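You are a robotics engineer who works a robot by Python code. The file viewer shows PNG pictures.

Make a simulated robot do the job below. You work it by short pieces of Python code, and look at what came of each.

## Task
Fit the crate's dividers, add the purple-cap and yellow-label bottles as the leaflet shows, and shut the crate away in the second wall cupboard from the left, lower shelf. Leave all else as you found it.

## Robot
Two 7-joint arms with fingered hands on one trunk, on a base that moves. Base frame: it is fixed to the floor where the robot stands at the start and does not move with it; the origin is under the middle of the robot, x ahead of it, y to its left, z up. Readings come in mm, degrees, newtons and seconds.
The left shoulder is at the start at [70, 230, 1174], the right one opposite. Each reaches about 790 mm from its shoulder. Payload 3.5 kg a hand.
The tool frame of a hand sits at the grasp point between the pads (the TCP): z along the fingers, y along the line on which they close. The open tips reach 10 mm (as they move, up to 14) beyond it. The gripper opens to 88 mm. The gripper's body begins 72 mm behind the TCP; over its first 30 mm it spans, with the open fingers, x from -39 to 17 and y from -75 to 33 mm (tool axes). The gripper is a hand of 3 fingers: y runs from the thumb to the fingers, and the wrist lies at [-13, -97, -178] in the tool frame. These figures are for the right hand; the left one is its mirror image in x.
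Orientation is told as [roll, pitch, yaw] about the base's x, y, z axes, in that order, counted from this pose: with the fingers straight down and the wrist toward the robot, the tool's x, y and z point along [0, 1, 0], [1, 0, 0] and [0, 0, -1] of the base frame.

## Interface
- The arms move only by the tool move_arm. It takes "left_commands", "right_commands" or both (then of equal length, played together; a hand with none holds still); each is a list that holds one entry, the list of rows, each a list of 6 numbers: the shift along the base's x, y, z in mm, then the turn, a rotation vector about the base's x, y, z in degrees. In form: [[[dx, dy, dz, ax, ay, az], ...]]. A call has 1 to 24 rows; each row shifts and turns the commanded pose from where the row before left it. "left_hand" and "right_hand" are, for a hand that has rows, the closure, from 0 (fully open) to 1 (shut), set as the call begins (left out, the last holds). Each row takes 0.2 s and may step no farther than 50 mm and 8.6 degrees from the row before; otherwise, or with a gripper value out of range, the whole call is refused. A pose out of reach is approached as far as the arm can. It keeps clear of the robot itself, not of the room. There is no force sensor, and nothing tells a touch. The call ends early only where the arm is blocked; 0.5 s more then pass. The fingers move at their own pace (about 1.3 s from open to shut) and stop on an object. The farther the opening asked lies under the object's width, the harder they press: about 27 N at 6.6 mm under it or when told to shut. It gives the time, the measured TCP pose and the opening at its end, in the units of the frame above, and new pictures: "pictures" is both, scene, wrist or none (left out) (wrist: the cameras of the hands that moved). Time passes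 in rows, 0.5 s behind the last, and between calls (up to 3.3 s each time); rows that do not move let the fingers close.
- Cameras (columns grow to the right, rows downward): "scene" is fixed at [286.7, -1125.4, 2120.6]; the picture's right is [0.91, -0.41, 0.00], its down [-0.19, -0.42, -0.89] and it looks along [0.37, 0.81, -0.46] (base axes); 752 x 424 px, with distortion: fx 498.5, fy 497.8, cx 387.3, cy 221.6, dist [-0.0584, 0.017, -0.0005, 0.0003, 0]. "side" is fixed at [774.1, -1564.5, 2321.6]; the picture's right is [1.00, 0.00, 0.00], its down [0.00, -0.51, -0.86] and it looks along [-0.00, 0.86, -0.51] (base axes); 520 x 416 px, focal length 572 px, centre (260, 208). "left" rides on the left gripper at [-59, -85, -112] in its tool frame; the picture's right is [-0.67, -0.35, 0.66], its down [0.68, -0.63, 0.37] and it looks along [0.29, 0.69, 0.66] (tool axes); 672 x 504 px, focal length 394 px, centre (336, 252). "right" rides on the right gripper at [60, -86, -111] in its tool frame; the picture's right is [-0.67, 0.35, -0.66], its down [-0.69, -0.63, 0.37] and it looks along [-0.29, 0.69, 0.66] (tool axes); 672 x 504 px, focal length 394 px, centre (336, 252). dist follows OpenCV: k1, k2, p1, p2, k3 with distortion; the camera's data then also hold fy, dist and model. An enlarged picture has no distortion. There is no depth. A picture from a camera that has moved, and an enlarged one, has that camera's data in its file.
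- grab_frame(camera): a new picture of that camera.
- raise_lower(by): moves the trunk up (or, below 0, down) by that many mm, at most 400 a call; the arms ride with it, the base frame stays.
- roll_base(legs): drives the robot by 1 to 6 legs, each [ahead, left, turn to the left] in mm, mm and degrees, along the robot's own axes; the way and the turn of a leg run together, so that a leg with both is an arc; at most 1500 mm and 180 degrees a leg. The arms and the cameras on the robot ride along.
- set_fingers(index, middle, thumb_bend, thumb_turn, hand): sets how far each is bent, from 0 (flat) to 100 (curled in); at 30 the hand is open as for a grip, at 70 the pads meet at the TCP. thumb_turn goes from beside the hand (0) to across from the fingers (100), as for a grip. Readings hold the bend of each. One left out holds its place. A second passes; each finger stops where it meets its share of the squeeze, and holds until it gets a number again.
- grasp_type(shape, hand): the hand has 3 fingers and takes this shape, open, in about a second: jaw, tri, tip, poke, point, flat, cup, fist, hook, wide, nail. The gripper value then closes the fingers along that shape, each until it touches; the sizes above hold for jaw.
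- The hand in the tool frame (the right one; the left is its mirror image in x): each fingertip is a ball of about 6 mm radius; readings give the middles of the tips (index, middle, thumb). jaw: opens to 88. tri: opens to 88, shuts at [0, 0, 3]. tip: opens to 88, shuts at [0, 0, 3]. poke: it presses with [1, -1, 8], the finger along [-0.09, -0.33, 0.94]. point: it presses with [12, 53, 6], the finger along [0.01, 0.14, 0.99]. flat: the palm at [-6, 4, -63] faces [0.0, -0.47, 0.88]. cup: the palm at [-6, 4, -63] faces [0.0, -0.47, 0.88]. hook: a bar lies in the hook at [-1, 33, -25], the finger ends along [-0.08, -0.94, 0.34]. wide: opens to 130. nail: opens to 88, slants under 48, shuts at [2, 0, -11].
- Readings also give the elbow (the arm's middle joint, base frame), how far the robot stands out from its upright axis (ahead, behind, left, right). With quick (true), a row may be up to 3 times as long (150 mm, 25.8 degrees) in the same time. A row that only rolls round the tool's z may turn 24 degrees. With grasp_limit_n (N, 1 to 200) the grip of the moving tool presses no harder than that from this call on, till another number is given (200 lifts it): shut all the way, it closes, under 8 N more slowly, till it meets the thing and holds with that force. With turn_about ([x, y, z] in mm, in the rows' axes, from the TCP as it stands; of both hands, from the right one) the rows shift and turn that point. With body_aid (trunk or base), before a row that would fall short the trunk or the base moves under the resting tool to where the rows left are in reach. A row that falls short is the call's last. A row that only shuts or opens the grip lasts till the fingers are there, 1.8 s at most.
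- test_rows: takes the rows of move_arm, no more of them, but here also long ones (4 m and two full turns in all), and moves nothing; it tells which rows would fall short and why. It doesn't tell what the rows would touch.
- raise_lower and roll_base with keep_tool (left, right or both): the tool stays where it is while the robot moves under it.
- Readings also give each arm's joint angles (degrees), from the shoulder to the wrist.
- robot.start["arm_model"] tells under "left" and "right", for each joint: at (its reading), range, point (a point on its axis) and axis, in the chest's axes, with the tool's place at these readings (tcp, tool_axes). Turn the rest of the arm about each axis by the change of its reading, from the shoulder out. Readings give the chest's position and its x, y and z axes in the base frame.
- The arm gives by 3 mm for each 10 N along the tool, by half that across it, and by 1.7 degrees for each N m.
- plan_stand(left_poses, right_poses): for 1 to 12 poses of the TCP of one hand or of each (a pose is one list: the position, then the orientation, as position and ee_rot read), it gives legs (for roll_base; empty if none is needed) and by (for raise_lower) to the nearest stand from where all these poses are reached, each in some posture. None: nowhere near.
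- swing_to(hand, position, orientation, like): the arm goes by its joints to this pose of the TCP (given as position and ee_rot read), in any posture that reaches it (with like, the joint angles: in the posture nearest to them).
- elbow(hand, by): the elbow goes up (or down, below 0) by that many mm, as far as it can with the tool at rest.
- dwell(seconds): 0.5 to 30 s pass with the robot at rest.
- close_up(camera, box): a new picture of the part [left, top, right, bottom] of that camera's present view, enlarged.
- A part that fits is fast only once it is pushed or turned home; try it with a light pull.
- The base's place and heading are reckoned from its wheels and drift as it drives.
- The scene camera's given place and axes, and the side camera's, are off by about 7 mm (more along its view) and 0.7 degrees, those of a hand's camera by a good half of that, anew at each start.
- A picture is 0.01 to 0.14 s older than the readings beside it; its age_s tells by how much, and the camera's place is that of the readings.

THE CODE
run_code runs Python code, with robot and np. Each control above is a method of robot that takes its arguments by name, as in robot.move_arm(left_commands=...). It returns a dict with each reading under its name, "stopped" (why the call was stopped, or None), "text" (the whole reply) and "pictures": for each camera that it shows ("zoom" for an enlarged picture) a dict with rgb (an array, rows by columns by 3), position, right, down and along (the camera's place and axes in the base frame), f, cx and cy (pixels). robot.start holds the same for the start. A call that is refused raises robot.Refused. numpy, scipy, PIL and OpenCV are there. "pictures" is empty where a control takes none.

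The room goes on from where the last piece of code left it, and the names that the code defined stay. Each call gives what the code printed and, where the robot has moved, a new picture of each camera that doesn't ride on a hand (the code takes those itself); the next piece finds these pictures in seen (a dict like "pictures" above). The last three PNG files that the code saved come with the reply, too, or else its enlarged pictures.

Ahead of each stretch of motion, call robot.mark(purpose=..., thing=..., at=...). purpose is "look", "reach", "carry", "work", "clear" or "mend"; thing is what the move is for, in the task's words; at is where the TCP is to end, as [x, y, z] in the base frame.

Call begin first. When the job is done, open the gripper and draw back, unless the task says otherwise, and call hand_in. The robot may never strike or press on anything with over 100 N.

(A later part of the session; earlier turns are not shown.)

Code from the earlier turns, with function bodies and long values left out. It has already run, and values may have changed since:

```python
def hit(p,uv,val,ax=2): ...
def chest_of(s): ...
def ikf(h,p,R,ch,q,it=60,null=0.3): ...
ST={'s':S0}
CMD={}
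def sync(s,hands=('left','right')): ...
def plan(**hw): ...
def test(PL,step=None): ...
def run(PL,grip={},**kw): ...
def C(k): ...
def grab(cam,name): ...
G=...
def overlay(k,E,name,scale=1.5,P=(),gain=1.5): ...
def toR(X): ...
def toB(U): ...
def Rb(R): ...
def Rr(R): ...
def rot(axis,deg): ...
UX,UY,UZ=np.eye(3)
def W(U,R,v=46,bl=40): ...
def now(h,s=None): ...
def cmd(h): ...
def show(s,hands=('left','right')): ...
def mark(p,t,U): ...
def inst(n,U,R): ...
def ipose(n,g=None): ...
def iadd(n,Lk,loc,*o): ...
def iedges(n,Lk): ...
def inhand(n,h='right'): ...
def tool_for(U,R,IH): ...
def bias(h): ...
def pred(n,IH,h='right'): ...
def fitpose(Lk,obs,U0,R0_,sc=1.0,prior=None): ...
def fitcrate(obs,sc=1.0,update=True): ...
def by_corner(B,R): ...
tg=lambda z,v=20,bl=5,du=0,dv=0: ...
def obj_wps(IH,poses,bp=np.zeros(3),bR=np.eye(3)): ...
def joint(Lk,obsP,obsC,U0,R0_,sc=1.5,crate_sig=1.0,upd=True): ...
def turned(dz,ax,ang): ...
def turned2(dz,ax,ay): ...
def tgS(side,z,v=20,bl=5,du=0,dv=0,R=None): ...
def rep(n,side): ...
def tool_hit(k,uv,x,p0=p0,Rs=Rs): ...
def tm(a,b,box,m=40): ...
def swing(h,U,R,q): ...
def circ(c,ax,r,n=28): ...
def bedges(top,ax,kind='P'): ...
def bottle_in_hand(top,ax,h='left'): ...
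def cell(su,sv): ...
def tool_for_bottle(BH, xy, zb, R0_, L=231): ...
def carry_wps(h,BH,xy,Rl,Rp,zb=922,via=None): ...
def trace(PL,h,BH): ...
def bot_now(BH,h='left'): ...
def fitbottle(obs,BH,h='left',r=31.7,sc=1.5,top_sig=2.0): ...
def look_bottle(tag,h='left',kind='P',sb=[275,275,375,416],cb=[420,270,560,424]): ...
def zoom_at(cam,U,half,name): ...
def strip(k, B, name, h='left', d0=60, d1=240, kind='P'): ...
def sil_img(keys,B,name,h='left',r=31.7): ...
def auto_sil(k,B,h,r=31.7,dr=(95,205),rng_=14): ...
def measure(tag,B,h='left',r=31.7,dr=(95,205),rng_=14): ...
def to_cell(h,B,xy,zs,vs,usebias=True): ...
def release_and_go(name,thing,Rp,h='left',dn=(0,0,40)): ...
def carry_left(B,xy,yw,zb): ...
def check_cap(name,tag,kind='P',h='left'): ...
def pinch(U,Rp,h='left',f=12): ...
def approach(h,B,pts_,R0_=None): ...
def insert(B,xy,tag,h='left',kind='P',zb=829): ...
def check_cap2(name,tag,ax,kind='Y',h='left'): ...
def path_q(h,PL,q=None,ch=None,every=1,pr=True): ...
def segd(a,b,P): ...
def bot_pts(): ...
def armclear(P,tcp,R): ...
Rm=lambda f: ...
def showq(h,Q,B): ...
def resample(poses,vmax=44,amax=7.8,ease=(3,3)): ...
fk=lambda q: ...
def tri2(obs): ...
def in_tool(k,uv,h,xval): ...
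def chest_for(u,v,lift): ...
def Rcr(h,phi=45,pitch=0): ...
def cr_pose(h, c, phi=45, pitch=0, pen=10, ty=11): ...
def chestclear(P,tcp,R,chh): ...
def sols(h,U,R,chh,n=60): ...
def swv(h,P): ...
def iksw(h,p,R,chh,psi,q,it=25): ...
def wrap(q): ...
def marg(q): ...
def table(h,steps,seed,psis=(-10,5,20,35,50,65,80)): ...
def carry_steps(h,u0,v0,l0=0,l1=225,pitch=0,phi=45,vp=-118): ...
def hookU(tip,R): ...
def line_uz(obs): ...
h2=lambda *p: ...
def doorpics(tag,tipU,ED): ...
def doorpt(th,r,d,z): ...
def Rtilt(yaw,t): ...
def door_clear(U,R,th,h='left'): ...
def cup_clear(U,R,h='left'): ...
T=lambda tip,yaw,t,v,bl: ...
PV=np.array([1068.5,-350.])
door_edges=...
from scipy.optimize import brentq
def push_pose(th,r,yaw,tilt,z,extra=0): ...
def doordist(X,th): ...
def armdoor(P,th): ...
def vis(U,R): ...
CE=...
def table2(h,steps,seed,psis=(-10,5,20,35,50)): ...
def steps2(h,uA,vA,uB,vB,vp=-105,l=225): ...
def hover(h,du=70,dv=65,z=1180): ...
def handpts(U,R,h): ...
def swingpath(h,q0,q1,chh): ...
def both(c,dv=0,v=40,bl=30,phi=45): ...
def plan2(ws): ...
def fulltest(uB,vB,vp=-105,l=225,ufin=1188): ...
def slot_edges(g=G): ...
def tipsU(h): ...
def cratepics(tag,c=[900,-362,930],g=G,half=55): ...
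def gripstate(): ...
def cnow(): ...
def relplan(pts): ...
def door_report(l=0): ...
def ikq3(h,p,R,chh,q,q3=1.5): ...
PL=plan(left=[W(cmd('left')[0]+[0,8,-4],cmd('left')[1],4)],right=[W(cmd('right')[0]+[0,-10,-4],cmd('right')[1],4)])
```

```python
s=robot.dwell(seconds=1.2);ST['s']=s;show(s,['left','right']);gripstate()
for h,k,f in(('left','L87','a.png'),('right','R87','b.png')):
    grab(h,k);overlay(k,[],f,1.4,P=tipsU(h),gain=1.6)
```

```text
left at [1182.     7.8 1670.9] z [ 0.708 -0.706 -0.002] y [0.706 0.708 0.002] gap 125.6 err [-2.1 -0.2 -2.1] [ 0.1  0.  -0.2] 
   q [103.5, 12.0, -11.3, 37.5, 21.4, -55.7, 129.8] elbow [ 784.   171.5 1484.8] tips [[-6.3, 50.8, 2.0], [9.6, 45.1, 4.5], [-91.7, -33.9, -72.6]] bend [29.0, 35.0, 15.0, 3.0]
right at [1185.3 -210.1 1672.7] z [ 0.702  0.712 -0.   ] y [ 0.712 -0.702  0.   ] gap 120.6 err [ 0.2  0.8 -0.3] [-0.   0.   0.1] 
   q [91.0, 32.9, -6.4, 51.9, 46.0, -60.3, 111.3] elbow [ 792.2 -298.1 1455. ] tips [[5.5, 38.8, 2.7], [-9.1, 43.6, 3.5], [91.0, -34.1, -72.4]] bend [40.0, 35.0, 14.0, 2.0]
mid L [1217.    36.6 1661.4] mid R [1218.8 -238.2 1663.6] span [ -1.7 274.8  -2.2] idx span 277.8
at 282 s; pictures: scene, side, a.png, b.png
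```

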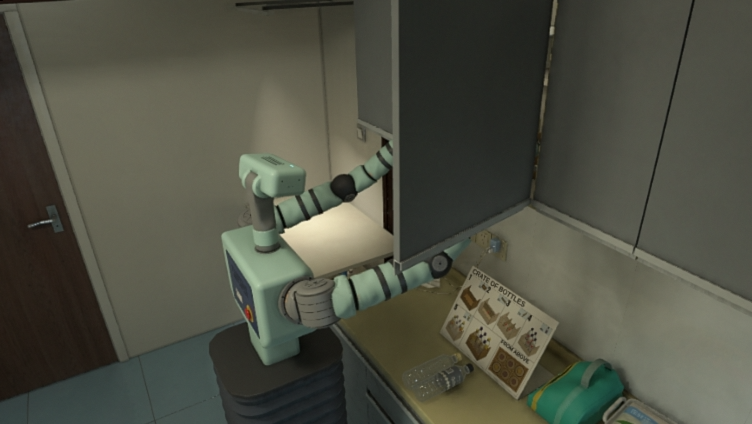

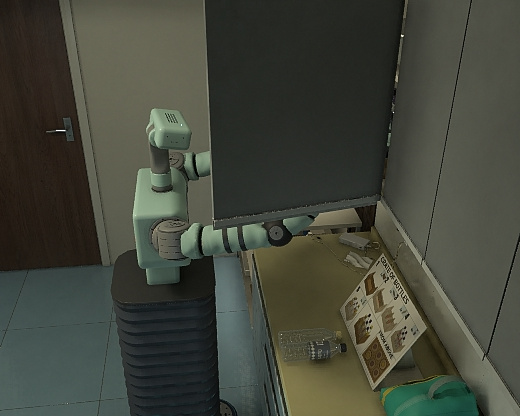

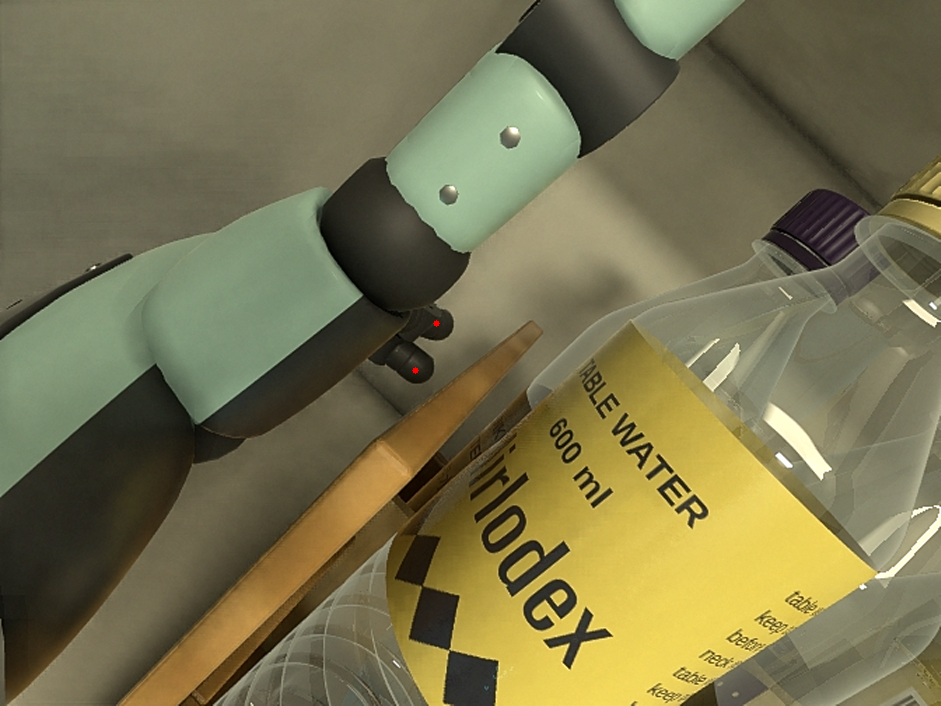

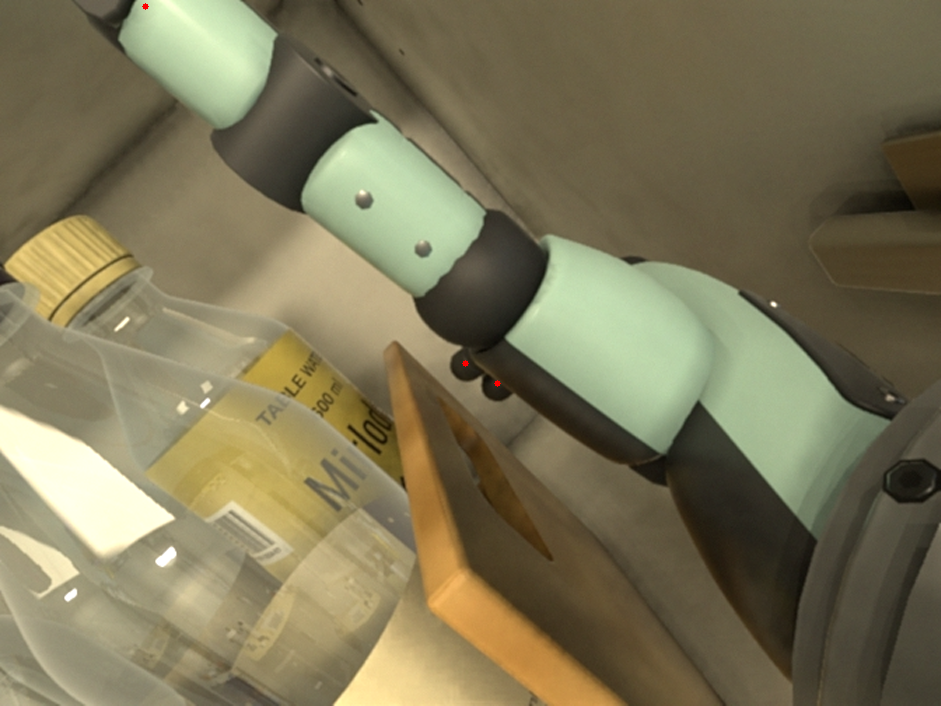

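```python
cl_,Rl0=cmd('left');cr,Rr0=cmd('right')
PL=plan(left=[W(cl_+[-20,5,0],Rl0,12,8),W(cl_+[-135,7,0],Rl0,30,20),W(cl_+[-235,30,-35],Rl0,36)],
        right=[W(cr+[-20,3,0],Rr0,12,8),W(cr+[-135,8,0],Rr0,30,20),W(cr+[-235,22,-55],Rr0,36)])
s=ST['s'];chh=chest_of(s);q=np.array(s['right_joint angles']);o=[]
for a,b in PL['right']:
    q,e,P=ikq3('right',a,b,chh,q,-3);o.append(round(armdoor(P,100)))
print(o)
if test(PL) and min(o)>5:
    s=run(PL);door_report(0)
    for h,k,f in(('left','L88','a.png'),('right','R88','b.png')):
        grab(h,k);overlay(k,CE,f,2,gain=1.6)
```

```text
[22, 25, 22, 19, 16, 14, 16, 20, 24, 26]
10 rows: every row is in reach
left fingertips at the last pose, as now bent (base frame): [[966.0, 200.0, 1643.0], [964.0, 194.0, 1628.0], [855.0, 179.0, 1729.0]]
right fingertips at the last pose, as now bent (base frame): [[998.0, -83.0, 1623.0], [1003.0, -86.0, 1609.0], [894.0, -100.0, 1709.0]]
left at [ 948.8   39.8 1638.7] z [ 0.708 -0.706 -0.002] y [ 0.706  0.708 -0.   ] gap 122.0 err [-0.3  1.7  0.7] [ 0.1  0.1 -0.2] 
   q [79.9, 1.2, -1.0, 114.1, 36.8, -126.7, 148.1] elbow [ 789.1  161.2 1348.4] tips [[-4.5, 41.7, 3.7], [8.8, 46.3, 2.5], [-91.6, -34.1, -72.6]] bend [38.0, 34.0, 15.0, 3.0]
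right at [ 950.5 -186.7 1616.1] z [ 0.702  0.712 -0.   ] y [ 0.712 -0.702  0.   ] gap 120.7 err [ 0.4  2.1 -1.9] [-0.   0.   0.1] 
   q [67.6, 38.9, 1.6, 122.8, 66.9, -116.7, 157.4] elbow [ 768.6 -367.8 1347.5] tips [[5.5, 38.8, 2.7], [-9.1, 46.2, 4.8], [91.0, -34.1, -72.4]] bend [40.0, 34.0, 14.0, 2.0]
right psi 31 door clearance 43 elbow [ 770. -367. 1348.] wrist [ 752. -244. 1606.]
left psi 0
at 285 s; pictures: scene, side, a.png, b.png
```

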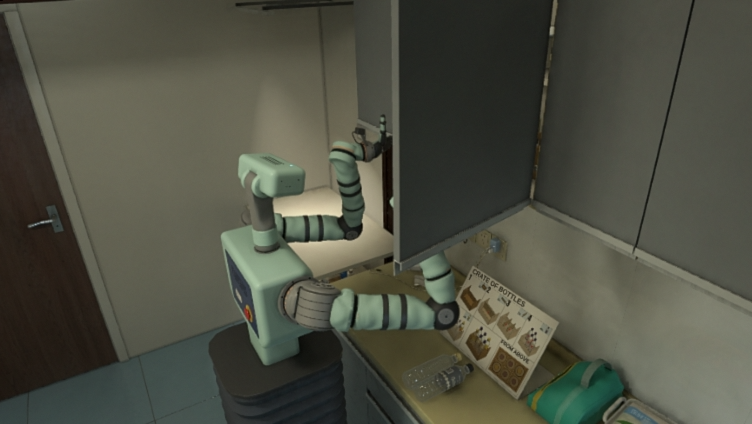

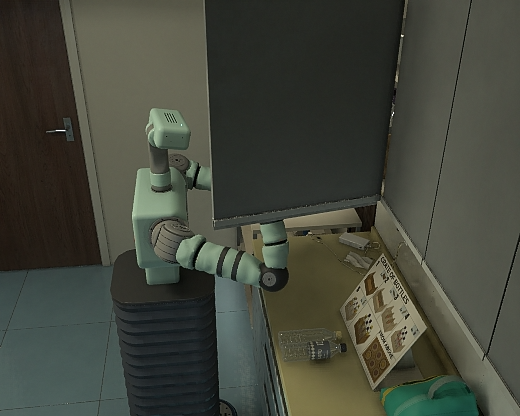

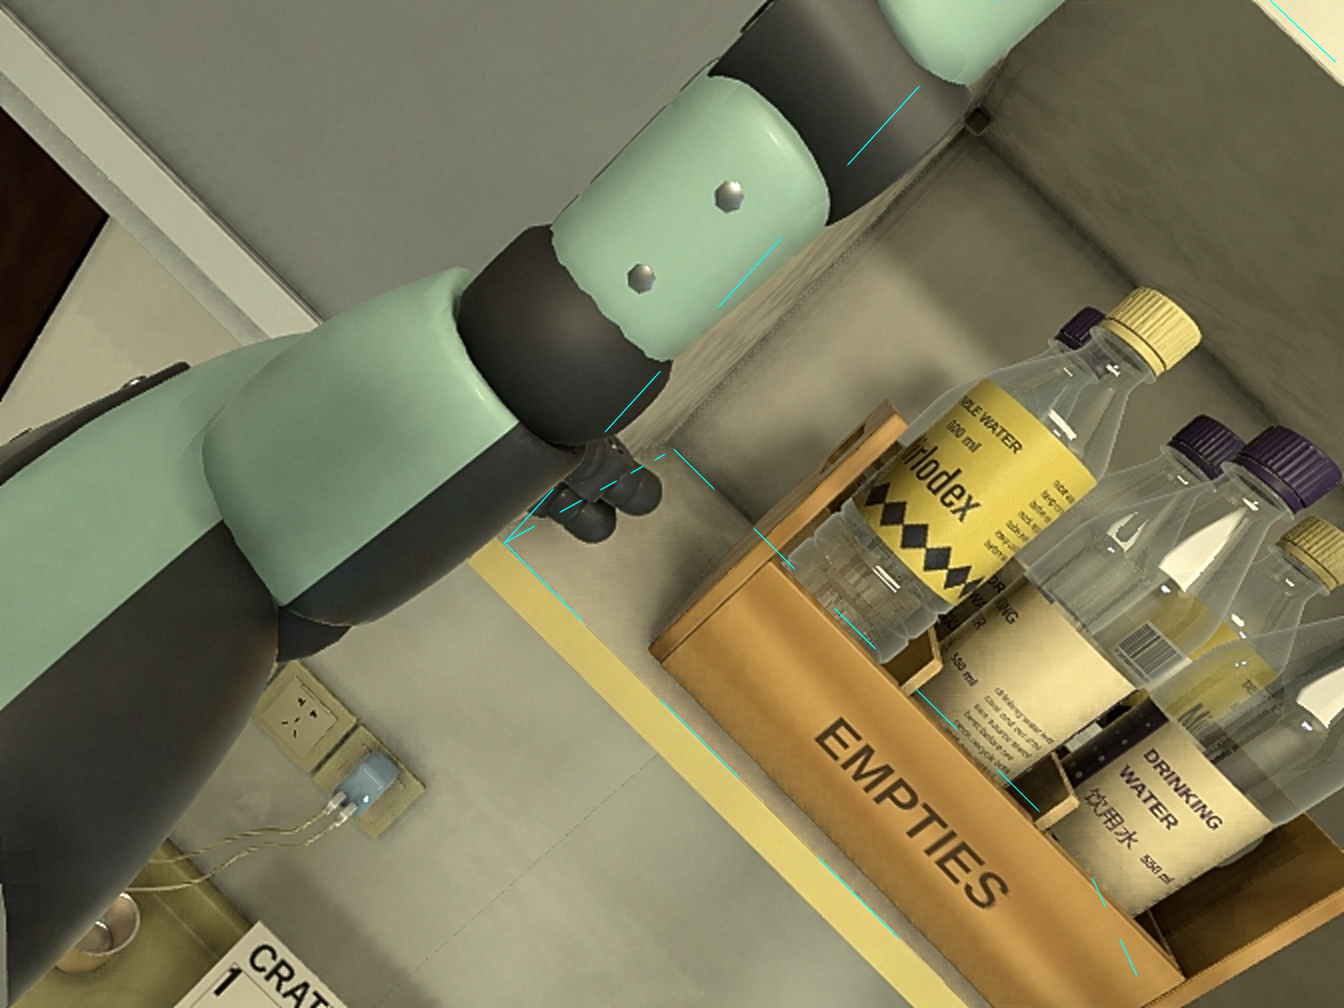

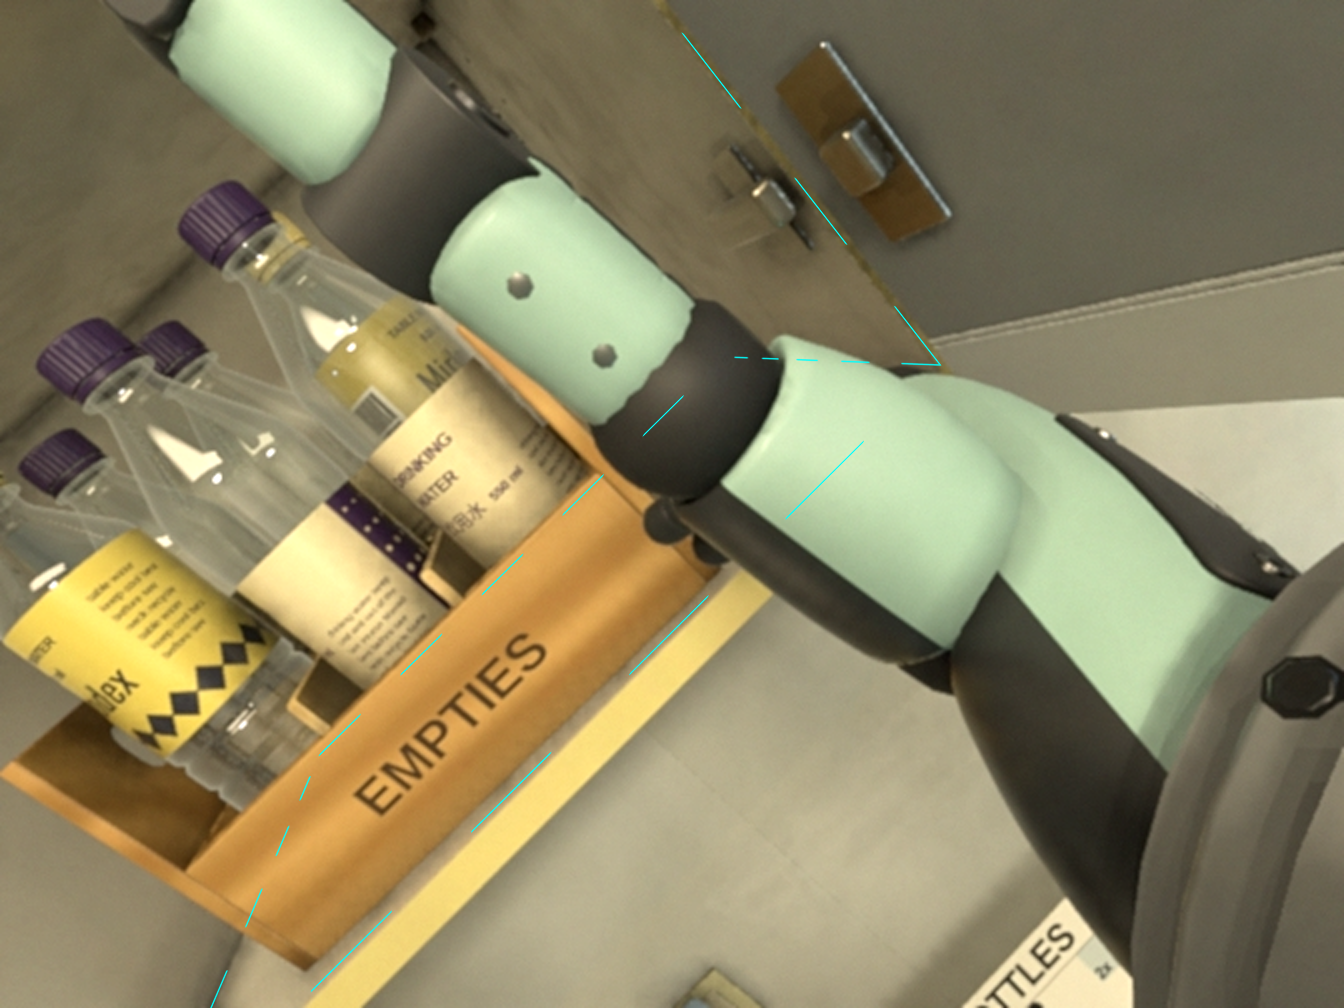

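```python
HP=[((-5.5,39,3),7),((9,45,3),7),((-5,46,-8),7),((9,54,-9),7.5),((-5,49,-28),8),((9,55,-31),8),((-5,30,-58),10),((12,27,-62),10),((-91,-34,-72),8),((-68,-30,-72),9),((-45,-27,-72),12),((-12,-25,-70),17),((5,0,-72),20),((8,-30,-90),22),((13,-58,-122),44),((13,-97,-178),55),((-59,-85,-118),20)]
TIPR=np.array([-2,42,3.5])
def Rc_(yaw,pitch=-42,phi=55): return rot(UZ,yaw)@Rcr('right',phi,pitch)
def close_pose(th,r,yaw,z=1575,extra=0,pitch=-42):
    R=Rc_(yaw,pitch);f=lambda d:door_clear(doorpt(th,r,d,z)-R@TIPR,R,th,'right').min()-0.01
    d=brentq(f,-90,-3);return doorpt(th,r,d-extra,z)-R@TIPR,R,d
cl_,Rl0=cmd('left');cr,Rr0=cmd('right');s=ST['s'];chh=chest_of(s)
U0,R0_,d=close_pose(100,190,12,1572,extra=26)
wr=[W([945,-190,1520],Rc_(2,-18,48),40,40),W([925,-290,1425],Rc_(8,-38,53),44,50),W(U0+[5,-8,-115],R0_,44,35),W(U0,R0_,26)]
PLa=plan(right=wr,left=[W([945,85,1540],Rl0,30,40),W([955,150,1350],Rl0,30)])
test(PLa);q=np.array(s['right_joint angles'])
for i,(a,b) in enumerate(PLa['right']):
    q,e,P=ikf('right',a,b,chh,q,it=15,null=.3)
    if i%2==0 or i==len(PLa['right'])-1: print(toR(a).round(),q.round(),round(e),'hand-door',round(door_clear(toR(a),Rr(b),100,'right').min()),'arm-door',round(armdoor(P,100)),'chest',round(chestclear(P,a,b,chh)))
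CLOSE=[(100,190,12,8),(95,191,10,16),(85,196,5,24),(72,205,-2,28),(58,218,-10,30),(44,232,-18,30),(30,246,-26,28),(18,256,-32,22),(9,262,-36,14),(3,265,-38,8),(0,266,-39,4)]
for th,r,yw,v in CLOSE:
    U,R,d=close_pose(th,r,yw,1572);q,e,P=ikf('right',toB(U),Rb(R),chh,q,it=25,null=.3);dc=door_clear(U,R,th,'right')
    print(th,U.round(),round(d,1),dc.argmin(),'others',round(dc[6:].min()),q.round(),round(e),'arm-door',round(armdoor(P,th)),'chest',round(chestclear(P,toB(U),Rb(R),chh)))
```

```text
14 rows: every row is in reach
left fingertips at the last pose, as now bent (base frame): [[954.0, 303.0, 1355.0], [956.0, 308.0, 1341.0], [848.0, 290.0, 1441.0]]
right fingertips at the last pose, as now bent (base frame): [[926.0, -299.0, 1576.0], [941.0, -297.0, 1570.0], [806.0, -363.0, 1570.0]]
[ 949. -189. 1601.] [  62.   29.    7.  126.   59. -114.  146.] 0 hand-door 76 arm-door 63 chest 104
[ 944. -197. 1523.] [ 38.  17.  12. 134.  41. -75. 115.] 0 hand-door 80 arm-door 79 chest 83
[ 933. -252. 1461.] [ 17.  28.  14. 126.  57. -29.  82.] 0 hand-door 66 arm-door 108 chest 113
[ 907. -324. 1428.] [  2.  73.  -4. 115.  57.  38.  75.] 0 hand-door 71 arm-door 149 chest 180
[ 868. -397. 1437.] [-14.  84.   4. 107.  44.  60.  88.] 0 hand-door 79 arm-door 159 chest 186
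[ 858. -408. 1487.] [-23.  89.  17. 107.  48.  58.  93.] 0 hand-door 49 arm-door 121 chest 186
[ 856. -404. 1538.] [-24.  89.  28. 108.  50.  49. 100.] 0 hand-door 27 arm-door 79 chest 186
[ 855. -404. 1549.] [-23.  89.  29. 108.  50.  46. 103.] 0 hand-door 26 arm-door 71 chest 186
100 [ 851. -378. 1549.] -10.1 0 others 23 [-20.  86.  29. 113.  54.  40.  99.] 0 arm-door 53 chest 186
95 [ 847. -360. 1549.] -9.7 0 others 30 [-17.  82.  28. 118.  60.  32.  93.] 0 arm-door 56 chest 186
85 [ 842. -323. 1549.] -9.1 0 others 38 [ -4.  68.  26. 129.  93.  11.  60.] 0 arm-door 62 chest 179
72 [ 843. -273. 1549.] -8.7 1 others 46 [ -1.  80.  15. 138. 124.  37.  13.] 0 arm-door 70 chest 185
58 [ 854. -217. 1549.] -9.4 1 others 53 [ 31.  88. -20. 143. 126.  69. -13.] 28 arm-door 78 chest 178
44 [ 880. -161. 1549.] -10.1 1 others 55 [ 50.  65. -35. 143. 123.  85. -46.] 5 arm-door 84 chest 142
30 [ 920. -111. 1549.] -10.8 1 others 57 [ 58.  46. -42. 133. 112.  92. -64.] 0 arm-door 92 chest 127
18 [ 966.  -77. 1549.] -11.4 1 others 58 [ 61.  34. -42. 119. 105.  91. -67.] 0 arm-door 98 chest 105
9 [1005.  -59. 1549.] -12.0 1 others 58 [ 63.  27. -41. 107. 102.  87. -65.] 0 arm-door 102 chest 92
3 [1033.  -52. 1549.] -12.4 1 others 58 [ 64.  23. -40.  99. 100.  83. -62.] 0 arm-door 104 chest 84
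0 [1047.  -50. 1549.] -12.6 1 others 57 [ 64.  20. -39.  94.  99.  80. -60.] 0 arm-door 106 chest 80
at 285 s; pictures: scene, side
```

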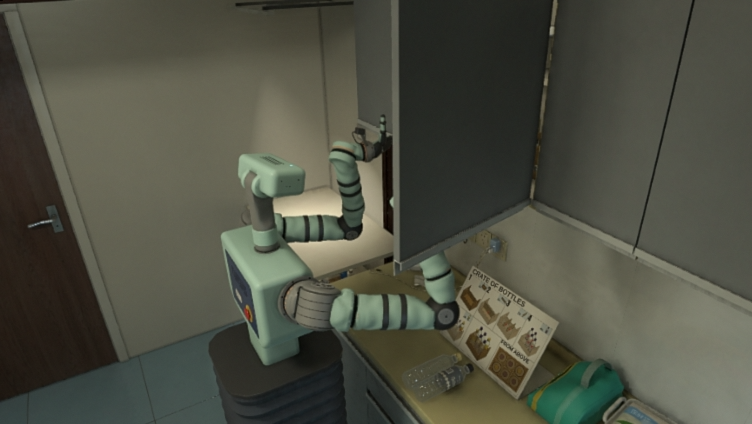

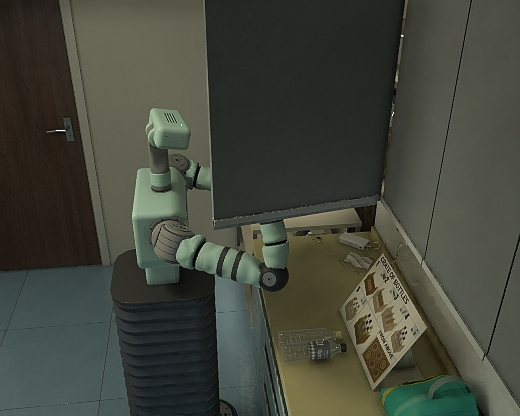

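```python
cRb=rot(UZ,7.9)@rot(UY,8.05);chl=(toB([481,-2,1149.5]),cRb)
drop=np.array([0,0,-226.]);q=np.array(s['right_joint angles']);q,e,P=ikq3('right',toB(cr+drop),Rb(Rr0),chl,q);print(q.round(),e)
def design(pitch=-36,phi=52):
    global Rc_
    Rc_=lambda yaw,p=pitch,ph=phi:rot(UZ,yaw)@Rcr('right',ph,p)
    CL=[(100,165,12,8),(95,165,10,14),(85,168,5,22),(72,173,-2,25),(58,182,-9,27),(44,194,-16,27),(30,208,-22,25),(18,220,-27,20),(9,228,-30,13),(3,232,-32,8),(0,234,-33,4)]
    U0,R0_,d=close_pose(100,165,12,1570,extra=26,pitch=pitch)
    wr=[W([930,-300,1405],Rc_(6,-18,48),42,50),W(U0+[5,-8,-105],Rc_(12,pitch+4),42,35),W(U0,R0_,26)]
    return wr,CL
wr,CL=design()
sv=dict(CMD);CMD['right']=(toB(cr+drop),Rb(Rr0));PLa=plan(right=wr);CMD.update(sv)
for i,(a,b) in enumerate(PLa['right']):
    q,e,P=ikq3('right',a,b,chl,q,3)
    if i%2==0 or i==len(PLa['right'])-1: print(toR(a).round(),q.round(),round(e),'hand-door',round(door_clear(toR(a),Rr(b),100,'right').min()),'arm-door',round(armdoor(P,100)),'chest',round(chestclear(P,a,b,chl)))
for th,r,yw,v in CL:
    U,R,d=close_pose(th,r,yw,1570,pitch=-36);q,e,P=ikq3('right',toB(U),Rb(R),chl,q,3);dc=door_clear(U,R,th,'right')
    print(th,U.round(),round(d,1),dc.argmin(),'others',round(dc[6:].min()),q.round(),round(e),'arm-door',round(armdoor(P,th)),'chest',round(chestclear(P,toB(U),Rb(R),chl)),toR(P[5]).round())
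```

```text
[  76.   49.    1.  128.   77. -122.  168.] 0.0008750163734997268
[ 947. -206. 1394.] [  72.   56.    3.  129.   75. -109.  163.] 0 hand-door 129 arm-door 145 chest 140
[ 932. -283. 1404.] [ 50.  89.   4. 125.  77. -47. 137.] 87 hand-door 69 arm-door 140 chest 177
[ 906. -355. 1426.] [ 28. 105.   6. 112. 295.  -8. -96.] 97 hand-door 54 arm-door 127 chest 180
[ 883. -403. 1466.] [  31.  105.    4.  102.  436.   20. -250.] 99 hand-door 67 arm-door 103 chest 166
[ 880. -401. 1515.] [  36.  109.    5.   88.  424.   19. -232.] 67 hand-door 33 arm-door 67 chest 178
[ 878. -398. 1551.] [  47.  106.    4.   85.  364.   20. -176.] 30 hand-door 26 arm-door 52 chest 173
100 [ 874. -372. 1551.] -10.2 0 others 18 [  48.  107.    4.   89.  363.   17. -173.] 30 arm-door 32 chest 173 [ 779. -489. 1451.]
95 [ 872. -357. 1551.] -9.9 0 others 23 [  46.  109.    4.   93.  359.   12. -165.] 30 arm-door 35 chest 176 [ 774. -467. 1451.]
85 [ 869. -324. 1551.] -9.3 0 others 32 [  48.  116.    3.  110.  435.   -2. -231.] 88 arm-door 27 chest 175 [ 749. -376. 1435.]
72 [ 872. -281. 1551.] -8.6 0 others 40 [  55.  110.    3.  116.  398.  -32. -186.] 5 arm-door 57 chest 175 [ 728. -353. 1432.]
58 [ 884. -234. 1551.] -9.2 1 others 48 [  37.  145.    3.  118.  372.  -42. -125.] 0 arm-door 71 chest 135 [ 730. -291. 1431.]
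44 [ 904. -187. 1551.] -10.0 1 others 55 [  28.  170.    3.  116.  382.  -50. -107.] 0 arm-door 81 chest 93 [ 745. -225. 1431.]
30 [ 936. -143. 1551.] -10.8 1 others 58 [  21.  188.    3.  109.  394.  -51. -102.] 0 arm-door 92 chest 59 [ 774. -164. 1431.]
18 [ 974. -110. 1551.] -11.5 1 others 59 [  13.  198.    3.   99.  407.  -49. -107.] 0 arm-door 100 chest 40 [ 810. -117. 1431.]
9 [1007.  -92. 1551.] -12.1 1 others 59 [   6.  202.    3.   90.  416.  -48. -114.] 0 arm-door 105 chest 32 [ 843.  -90. 1431.]
3 [1031.  -84. 1551.] -12.5 1 others 59 [   0.  204.    3.   82.  421.  -48. -120.] 0 arm-door 108 chest 29 [ 867.  -76. 1431.]
0 [1044.  -80. 1551.] -12.6 1 others 59 [  -3.  204.    3.   78.  424.  -48. -123.] 0 arm-door 110 chest 27 [ 880.  -70. 1431.]
at 285 s; pictures: none, as the robot has not moved
```

```python
def simclose(chx,start,q,pitch,y0,pr=True):
    global Rc_
    Rc_=lambda yaw,p=pitch,ph=52:rot(UZ,yaw)@Rcr('right',ph,p)
    CL=[(100,165,y0,8),(95,165,y0-2,14),(85,168,y0-7,22),(72,173,y0-12,25),(58,182,y0-17,27),(44,194,-16,27),(30,208,-22,25),(18,220,-27,20),(9,228,-30,13),(3,232,-32,8),(0,234,-33,4)]
    U0,R0_,d=close_pose(100,165,y0,1570,extra=26,pitch=pitch)
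    wr=[W([935,-300,1408],Rc_(y0/2,pitch/2,48),42,50),W(U0+[5,-8,-100],Rc_(y0,pitch+3),42,35),W(U0,R0_,26)]
    sv=dict(CMD);CMD['right']=start;PLa=plan(right=wr);CMD.update(sv)
    for i,(a,b) in enumerate(PLa['right']):
        q,e,P=ikf('right',a,b,chx,q,it=15,null=.3)
        if i%3==0 or i==len(PLa['right'])-1: print(toR(a).round(),q.round(),round(e),'hand-door',round(door_clear(toR(a),Rr(b),100,'right').min()),'arm-door',round(armdoor(P,100)),'elb',toR(P[3]).round())
    for th,r,yw,v in CL:
        U,R,d=close_pose(th,r,yw,1570,pitch=pitch);q,e,P=ikf('right',toB(U),Rb(R),chx,q,it=20,null=.3);dc=door_clear(U,R,th,'right')
        print(th,U.round(),dc.argmin(),'others',round(dc[6:].min()),q.round(),round(e),'arm-door',round(armdoor(P,th)),'elb',toR(P[3]).round())
    return wr,CL
for pitch,y0 in[(-30,10),(-20,14)]:
    print('pitch',pitch);wr,CL=simclose(chl,(toB(cr+drop),Rb(Rr0)),np.array([76,49,1,128,77,-122,168.]),pitch,y0)
```

```text
pitch -30
[ 948. -206. 1395.] [  73.   46.    8.  128.   75. -119.  160.] 0 hand-door 129 arm-door 144 elb [ 796. -394. 1119.]
[ 924. -319. 1417.] [ 60.  45.  35. 122.  82. -93. 122.] 0 hand-door 44 arm-door 119 elb [ 764. -418. 1062.]
[ 883. -401. 1470.] [ 60.  54.  45. 105. 100. -83. 102.] 0 hand-door 56 arm-door 109 elb [ 739. -456. 1091.]
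[ 878. -398. 1543.] [ 71.  63.  36.  95.  99. -78. 102.] 0 hand-door 27 arm-door 54 elb [ 737. -467. 1155.]
[ 877. -397. 1554.] [ 73.  64.  34.  94.  99. -77. 102.] 0 hand-door 26 arm-door 46 elb [ 736. -468. 1165.]
100 [ 873. -372. 1554.] 0 others 13 [ 72.  65.  32.  99.  96. -75. 107.] 0 arm-door 27 elb [ 735. -469. 1163.]
95 [ 871. -356. 1554.] 0 others 19 [ 71.  66.  30. 102.  92. -73. 111.] 0 arm-door 32 elb [ 731. -472. 1163.]
85 [ 868. -324. 1554.] 0 others 26 [ 72.  67.  25. 110.  82. -74. 122.] 0 arm-door 40 elb [ 730. -473. 1170.]
72 [ 871. -281. 1554.] 0 others 36 [ 78.  64.  17. 116.  71. -82. 133.] 0 arm-door 54 elb [ 750. -455. 1183.]
58 [ 881. -235. 1554.] 1 others 48 [ 87.  53.  10. 120.  61. -95. 139.] 0 arm-door 70 elb [ 792. -402. 1194.]
44 [ 903. -186. 1554.] 1 others 55 [  94.   34.    5.  120.   42. -108.  134.] 0 arm-door 79 elb [ 834. -304. 1195.]
30 [ 935. -142. 1554.] 1 others 58 [  96.   19.    3.  114.   20. -103.  125.] 0 arm-door 91 elb [ 843. -226. 1183.]
18 [ 972. -109. 1554.] 1 others 60 [ 97.  11.   1. 105.   3. -93. 121.] 0 arm-door 100 elb [ 839. -184. 1176.]
9 [1006.  -91. 1554.] 1 others 60 [ 98.   7.   1.  96.  -8. -85. 120.] 0 arm-door 107 elb [ 835. -164. 1174.]
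3 [1030.  -83. 1554.] 1 others 60 [ 99.   5.   2.  90. -15. -79. 120.] 0 arm-door 110 elb [ 832. -152. 1176.]
0 [1042.  -79. 1554.] 1 others 60 [ 99.   4.   3.  86. -19. -75. 120.] 0 arm-door 112 elb [ 830. -145. 1178.]
pitch -20
[ 948. -206. 1395.] [  73.   48.    7.  128.   77. -119.  161.] 0 hand-door 128 arm-door 142 elb [ 794. -399. 1123.]
[ 923. -320. 1419.] [ 60.  52.  33. 118.  90. -95. 127.] 0 hand-door 33 arm-door 104 elb [ 748. -445. 1083.]
[ 880. -404. 1474.] [ 59.  65.  42.  98. 111. -87. 108.] 0 hand-door 54 arm-door 95 elb [ 708. -487. 1122.]
[ 874. -401. 1549.] [ 73.  74.  29.  87. 112. -82. 106.] 0 hand-door 27 arm-door 48 elb [ 702. -491. 1190.]
[ 874. -400. 1560.] [ 75.  75.  27.  85. 112. -82. 106.] 0 hand-door 26 arm-door 43 elb [ 702. -490. 1200.]
100 [ 869. -374. 1560.] 0 others 15 [ 74.  75.  25.  90. 109. -79. 110.] 0 arm-door 19 elb [ 700. -491. 1198.]
95 [ 867. -359. 1560.] 0 others 20 [ 73.  77.  23.  95. 106. -76. 114.] 0 arm-door 26 elb [ 693. -495. 1199.]
85 [ 864. -326. 1560.] 0 others 27 [ 73.  81.  18. 102.  97. -72. 125.] 0 arm-door 37 elb [ 676. -503. 1209.]
72 [ 867. -283. 1560.] 0 others 39 [ 79.  85.   7. 109.  87. -71. 139.] 0 arm-door 55 elb [ 668. -502. 1231.]
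58 [ 877. -236. 1560.] 1 others 52 [ 92.  80.  -6. 114.  78. -82. 152.] 0 arm-door 74 elb [ 698. -478. 1253.]
44 [ 901. -185. 1560.] 1 others 53 [ 103.   59.  -14.  115.   65. -113.  163.] 0 arm-door 76 elb [ 775. -396. 1269.]
30 [ 933. -141. 1560.] 1 others 59 [ 103.   30.   -5.  109.   40. -122.  148.] 0 arm-door 90 elb [ 834. -266. 1236.]
18 [ 971. -108. 1560.] 1 others 61 [ 104.   15.   -2.  100.   15. -111.  134.] 0 arm-door 101 elb [ 836. -191. 1216.]
9 [1004.  -90. 1560.] 1 others 61 [ 104.    8.    1.   92.    0. -100.  128.] 0 arm-door 109 elb [ 830. -156. 1209.]
3 [1029.  -81. 1560.] 1 others 61 [105.   4.   4.  85.  -9. -92. 126.] 0 arm-door 113 elb [ 825. -139. 1209.]
0 [1041.  -78. 1560.] 1 others 61 [106.   2.   6.  82. -14. -88. 124.] 0 arm-door 115 elb [ 821. -129. 1209.]
at 285 s; pictures: none, as the robot has not moved
```

```python
import inspect
print(now('left')[0], now('right')[0])
print({k:v for k,v in ST['s'].items() if k not in ('pictures','text')})
```

```text
[ 948.8   39.8 1638.7] [ 950.5 -186.7 1616.1]
{'stopped': None, 't': 284.5, 'left_position': [933.8, 162.2, 1638.7], 'left_ee_rot': [-89.9, 0.0, 52.6], 'left_finger_gap': 122.0, 'left_shape': 'fingers', 'left_bend': [38.0, 34.0, 15.0, 3.0], 'left_fingertips': [[-4.5, 41.7, 3.7], [8.8, 46.3, 2.5], [-91.6, -34.1, -72.6]], 'left_joint angles': [79.9, 1.2, -1.0, 114.1, 36.8, -126.7, 148.1], 'left_elbow': [759.6, 261.7, 1348.4], 'right_position': [965.1, -62.1, 1616.1], 'right_ee_rot': [90.0, 0.0, -37.1], 'right_finger_gap': 120.7, 'right_shape': 'fingers', 'right_bend': [40.0, 34.0, 14.0, 2.0], 'right_fingertips': [[5.5, 38.8, 2.7], [-9.1, 46.2, 4.8], [91.0, -34.1, -72.4]], 'right_joint angles': [67.6, 38.9, 1.6, 122.8, 66.9, -116.7, 157.4], 'right_elbow': [808.4, -265.4, 1347.5], "left joints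 allow a turn about the tool's z of": [360.0, -20.0], "right joints allow a turn about the tool's z of": [10.0, -360.0], 'trunk travel left (down, up)': [-452.0, 3.0], 'robot x, y, heading': [461.0, 59.7, 8.0], 'stands out': [522.0, 259.0, 310.0, 438.0], 'chest position': [438.3, 54.8, 1378.5], 'chest axes': [[0.9905, 0.1375, -0.0027], [-0.1375, 0.9905, 0.0008], [0.0028, -0.0005, 1.0]]}
at 285 s; pictures: none, as the robot has not moved
```

```python
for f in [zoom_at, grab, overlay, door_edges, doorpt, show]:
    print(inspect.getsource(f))
grab('scene'); grab('side')
```

```text
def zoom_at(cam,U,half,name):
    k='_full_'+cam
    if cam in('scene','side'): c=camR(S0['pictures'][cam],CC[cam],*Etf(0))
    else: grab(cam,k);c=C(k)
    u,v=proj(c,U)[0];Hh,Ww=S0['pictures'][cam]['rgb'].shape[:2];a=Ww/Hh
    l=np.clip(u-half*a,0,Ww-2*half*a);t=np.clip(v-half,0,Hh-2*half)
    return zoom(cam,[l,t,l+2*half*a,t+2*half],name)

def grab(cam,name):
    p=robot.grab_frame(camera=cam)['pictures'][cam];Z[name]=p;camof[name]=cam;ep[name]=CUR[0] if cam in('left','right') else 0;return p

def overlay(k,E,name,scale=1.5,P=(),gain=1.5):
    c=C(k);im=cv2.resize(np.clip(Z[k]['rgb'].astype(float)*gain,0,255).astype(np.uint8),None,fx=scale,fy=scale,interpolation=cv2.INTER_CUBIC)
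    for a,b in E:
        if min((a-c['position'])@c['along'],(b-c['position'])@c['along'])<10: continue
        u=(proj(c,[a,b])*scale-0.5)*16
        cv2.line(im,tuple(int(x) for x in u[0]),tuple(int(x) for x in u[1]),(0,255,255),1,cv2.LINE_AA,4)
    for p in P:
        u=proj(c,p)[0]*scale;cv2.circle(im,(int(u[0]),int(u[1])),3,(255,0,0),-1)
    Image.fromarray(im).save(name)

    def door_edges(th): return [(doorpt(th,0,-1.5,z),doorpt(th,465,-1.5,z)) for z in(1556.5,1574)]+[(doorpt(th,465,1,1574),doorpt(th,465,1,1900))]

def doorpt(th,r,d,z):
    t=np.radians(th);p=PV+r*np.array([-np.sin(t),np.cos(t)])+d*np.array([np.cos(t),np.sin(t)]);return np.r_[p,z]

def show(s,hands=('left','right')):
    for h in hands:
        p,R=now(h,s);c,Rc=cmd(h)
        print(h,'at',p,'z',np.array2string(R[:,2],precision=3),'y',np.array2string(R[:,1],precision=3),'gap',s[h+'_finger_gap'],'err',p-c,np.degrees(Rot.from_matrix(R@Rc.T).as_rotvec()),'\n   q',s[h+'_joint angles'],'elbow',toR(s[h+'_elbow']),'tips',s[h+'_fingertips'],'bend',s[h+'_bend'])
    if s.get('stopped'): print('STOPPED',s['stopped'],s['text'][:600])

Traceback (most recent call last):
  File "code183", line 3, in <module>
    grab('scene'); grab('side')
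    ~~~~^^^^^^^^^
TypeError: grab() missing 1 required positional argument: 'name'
at 285 s; pictures: none, as the robot has not moved
```

```python
grab('scene','fsc'); grab('side','fsd')
overlay('fsc',door_edges(100)+door_edges(0),'a1.png',scale=1.8,gain=1.2)
overlay('fsd',door_edges(100)+door_edges(0),'a2.png',scale=2,gain=1.2)
```

```text
at 285 s; pictures: a1.png, a2.png
```

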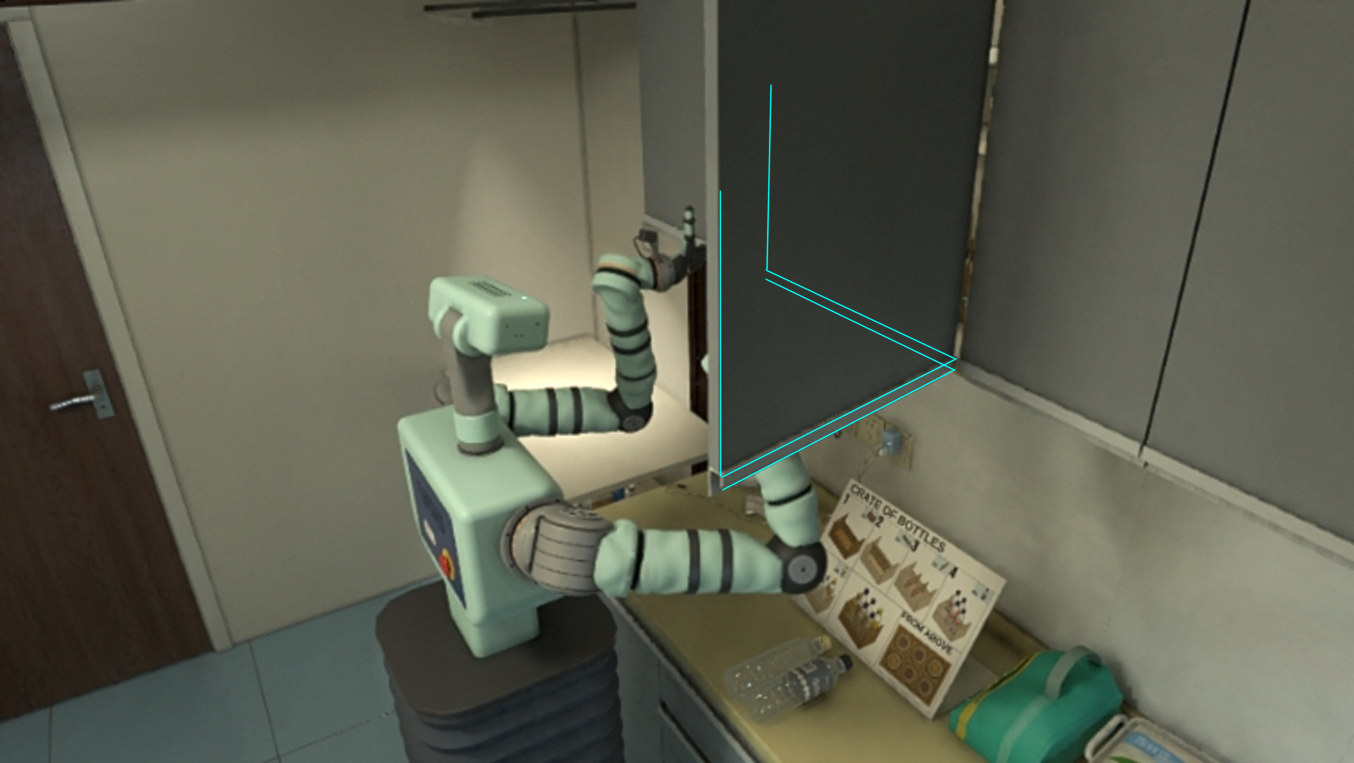

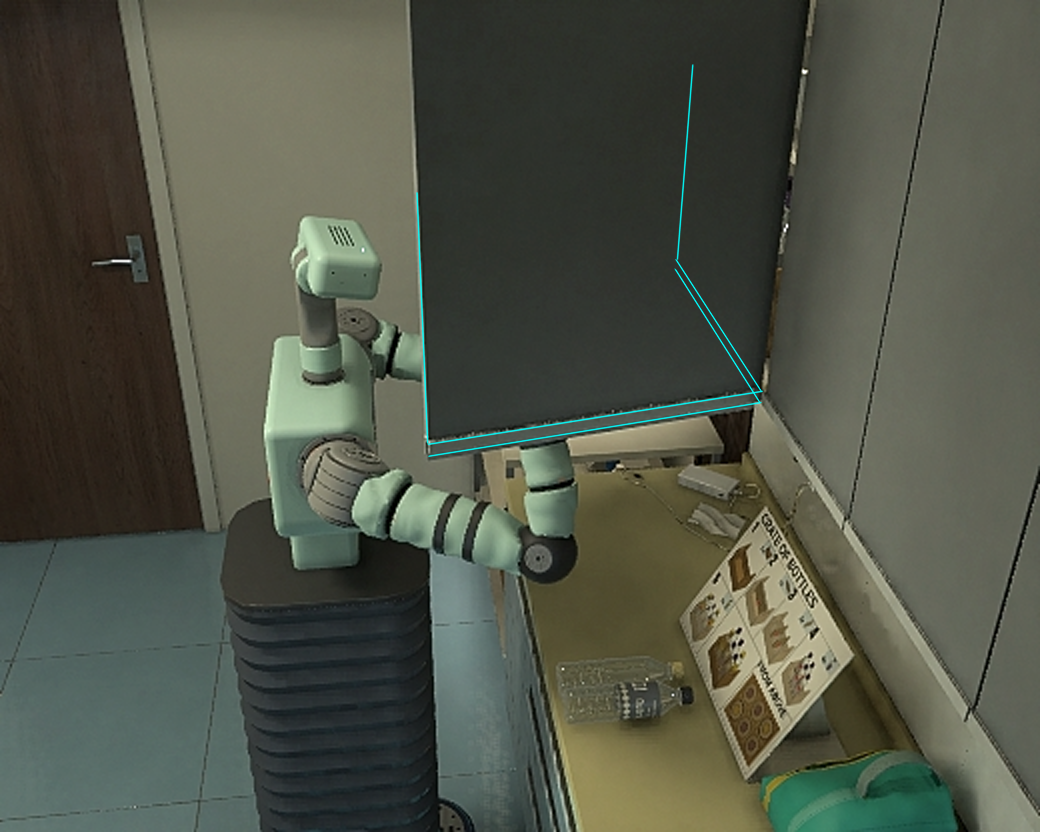

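```python
p=tri2([('fsc',np.array([548,302])/1.8),('fsd',np.array([380,264])/2)])
print(p)
p=np.array(p[0] if isinstance(p,tuple) else p)
print('head radius from pivot',np.linalg.norm(p[:2]-PV))
```

```text
(array([ 565.7,  -71.3, 1674.2]), [5.2, 5.2])
head radius from pivot 574.8748518203889
at 285 s; pictures: none, as the robot has not moved
```

```python
mark('reach','cupboard door',[950,-187,1390])
s=robot.raise_lower(by=-226);sync(s);show(s)
print(s['chest position'],s['chest axes'],s['trunk travel left (down, up)'])
wr,CL=simclose(chest_of(ST['s']),CMD['right'],np.array(ST['s']['right_joint angles']),-30,10)
```

```text
left at [ 946.2   37.8 1413.2] z [ 0.71  -0.705 -0.002] y [ 0.705  0.71  -0.003] gap 121.2 err [0. 0. 0.] [0. 0. 0.] 
   q [91.7, -1.6, 1.6, 119.6, 42.3, -142.7, 154.1] elbow [ 824.7  131.3 1129.5] tips [[-5.1, 39.3, 3.8], [8.8, 46.3, 2.5], [-90.9, -34.0, -73.2]] bend [39.0, 34.0, 15.0, 3.0]
right at [ 948.2 -187.2 1393.9] z [ 0.702  0.712 -0.   ] y [ 0.712 -0.702  0.   ] gap 120.7 err [0. 0. 0.] [0. 0. 0.] 
   q [78.2, 57.8, -3.1, 128.6, 79.6, -116.5, 172.7] elbow [ 781.7 -426.  1165. ] tips [[5.5, 38.8, 2.7], [-9.1, 46.2, 4.8], [91.0, -34.1, -72.4]] bend [40.0, 34.0, 14.0, 2.0]
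[480.1, 59.0, 1148.6] [[0.9805, 0.1362, -0.1414], [-0.1375, 0.9905, 0.0011], [0.1402, 0.0184, 0.9899]] [-226.0, 229.0]
[ 946. -205. 1396.] [  73.   54.    4.  129.   77. -114.  165.] 0 hand-door 130 arm-door 144 elb [ 784. -424. 1136.]
[ 925. -318. 1417.] [ 58.  49.  34. 122.  82. -89. 124.] 0 hand-door 44 arm-door 119 elb [ 756. -436. 1064.]
[ 883. -401. 1470.] [ 58.  56.  45. 106. 101. -80. 103.] 0 hand-door 56 arm-door 109 elb [ 734. -466. 1089.]
[ 878. -398. 1543.] [ 69.  65.  35.  96. 100. -75. 103.] 0 hand-door 27 arm-door 54 elb [ 732. -476. 1154.]
[ 877. -397. 1554.] [ 71.  66.  33.  94. 100. -75. 103.] 0 hand-door 26 arm-door 46 elb [ 731. -477. 1164.]
100 [ 873. -372. 1554.] 0 others 13 [ 71.  67.  31.  99.  96. -72. 108.] 0 arm-door 27 elb [ 730. -478. 1163.]
95 [ 871. -356. 1554.] 0 others 19 [ 70.  68.  29. 103.  92. -71. 112.] 0 arm-door 32 elb [ 726. -481. 1164.]
85 [ 868. -324. 1554.] 0 others 26 [ 71.  69.  24. 110.  82. -72. 123.] 0 arm-door 40 elb [ 724. -482. 1172.]
72 [ 871. -281. 1554.] 0 others 36 [ 78.  67.  16. 116.  71. -80. 135.] 0 arm-door 54 elb [ 744. -465. 1186.]
58 [ 881. -235. 1554.] 1 others 48 [ 87.  55.   9. 120.  62. -95. 141.] 0 arm-door 70 elb [ 790. -412. 1198.]
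44 [ 903. -186. 1554.] 1 others 55 [  94.   35.    4.  120.   43. -109.  136.] 0 arm-door 79 elb [ 837. -311. 1198.]
30 [ 935. -142. 1554.] 1 others 58 [  97.   19.    2.  114.   21. -104.  126.] 0 arm-door 91 elb [ 847. -229. 1185.]
18 [ 972. -109. 1554.] 1 others 60 [ 97.  11.   0. 105.   4. -94. 121.] 0 arm-door 100 elb [ 844. -186. 1177.]
9 [1006.  -91. 1554.] 1 others 60 [ 98.   7.   0.  97.  -7. -86. 120.] 0 arm-door 107 elb [ 839. -165. 1175.]
3 [1030.  -83. 1554.] 1 others 60 [ 99.   5.   1.  90. -14. -80. 120.] 0 arm-door 110 elb [ 836. -153. 1176.]
0 [1042.  -79. 1554.] 1 others 60 [100.   4.   3.  87. -18. -77. 120.] 0 arm-door 112 elb [ 834. -145. 1177.]
at 288 s; pictures: scene, side
```

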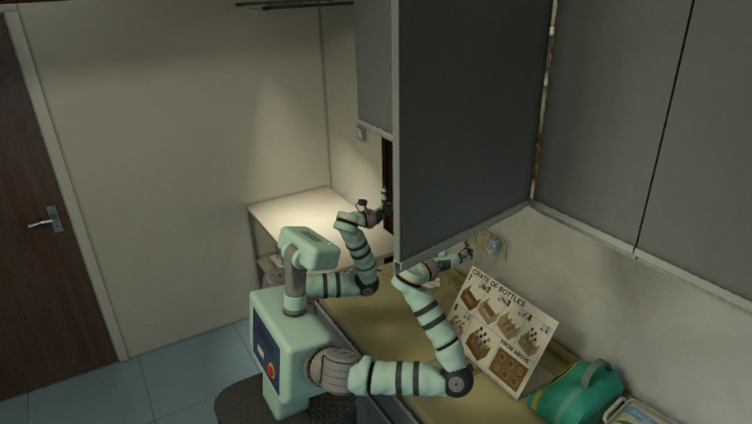

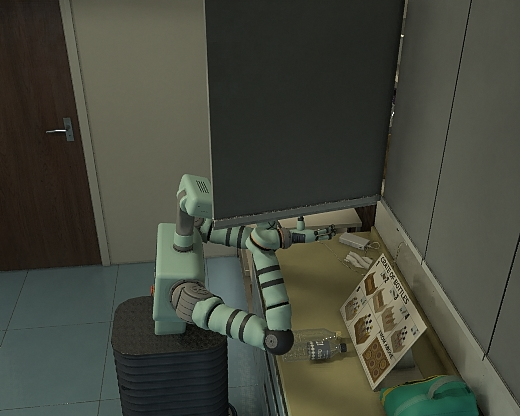

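```python
PL=plan(right=wr,left=[W([955,150,1350],cmd('left')[1],30)])
ok=test(PL)
q=np.array(ST['s']['left_joint angles']);chx=chest_of(ST['s'])
for a,b in PL['left'][::3]+[PL['left'][-1]]:
    q,e,P=ikf('left',a,b,chx,q,it=15,null=.3);print(toR(a).round(),q.round(),round(e),'elb',toR(P[3]).round(),'wrist',toR(P[5]).round())
print(HP,TIPR)
```

```text
11 rows: every row is in reach
left fingertips at the last pose, as now bent (base frame): [[955.0, 302.0, 1353.0], [958.0, 309.0, 1339.0], [849.0, 291.0, 1439.0]]
right fingertips at the last pose, as now bent (base frame): [[953.0, -293.0, 1573.0], [966.0, -292.0, 1564.0], [830.0, -347.0, 1595.0]]
[ 947.   43. 1410.] [  91.  -10.    7.  120.   31. -137.  141.] 0 elb [ 810.   96. 1117.] wrist [ 752.   99. 1398.]
[ 949.   77. 1391.] [  88.  -12.   13.  125.   30. -135.  132.] 0 elb [ 804.   93. 1099.] wrist [ 755.  133. 1379.]
[ 952.  111. 1372.] [  85.  -12.   18.  130.   34. -136.  127.] 0 elb [ 804.   99. 1085.] wrist [ 757.  167. 1360.]
[ 955.  145. 1353.] [  82.  -11.   24.  133.   39. -137.  123.] 0 elb [ 805.  112. 1072.] wrist [ 760.  201. 1341.]
[ 955.  150. 1350.] [  82.  -10.   24.  134.   40. -137.  123.] 0 elb [ 806.  115. 1070.] wrist [ 761.  206. 1338.]
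[((-5.5, 39, 3), 7), ((9, 45, 3), 7), ((-5, 46, -8), 7), ((9, 54, -9), 7.5), ((-5, 49, -28), 8), ((9, 55, -31), 8), ((-5, 30, -58), 10), ((12, 27, -62), 10), ((-91, -34, -72), 8), ((-68, -30, -72), 9), ((-45, -27, -72), 12), ((-12, -25, -70), 17), ((5, 0, -72), 20), ((8, -30, -90), 22), ((13, -58, -122), 44), ((13, -97, -178), 55), ((-59, -85, -118), 20)] [-2.  42.   3.5]
at 288 s; pictures: scene, side
```

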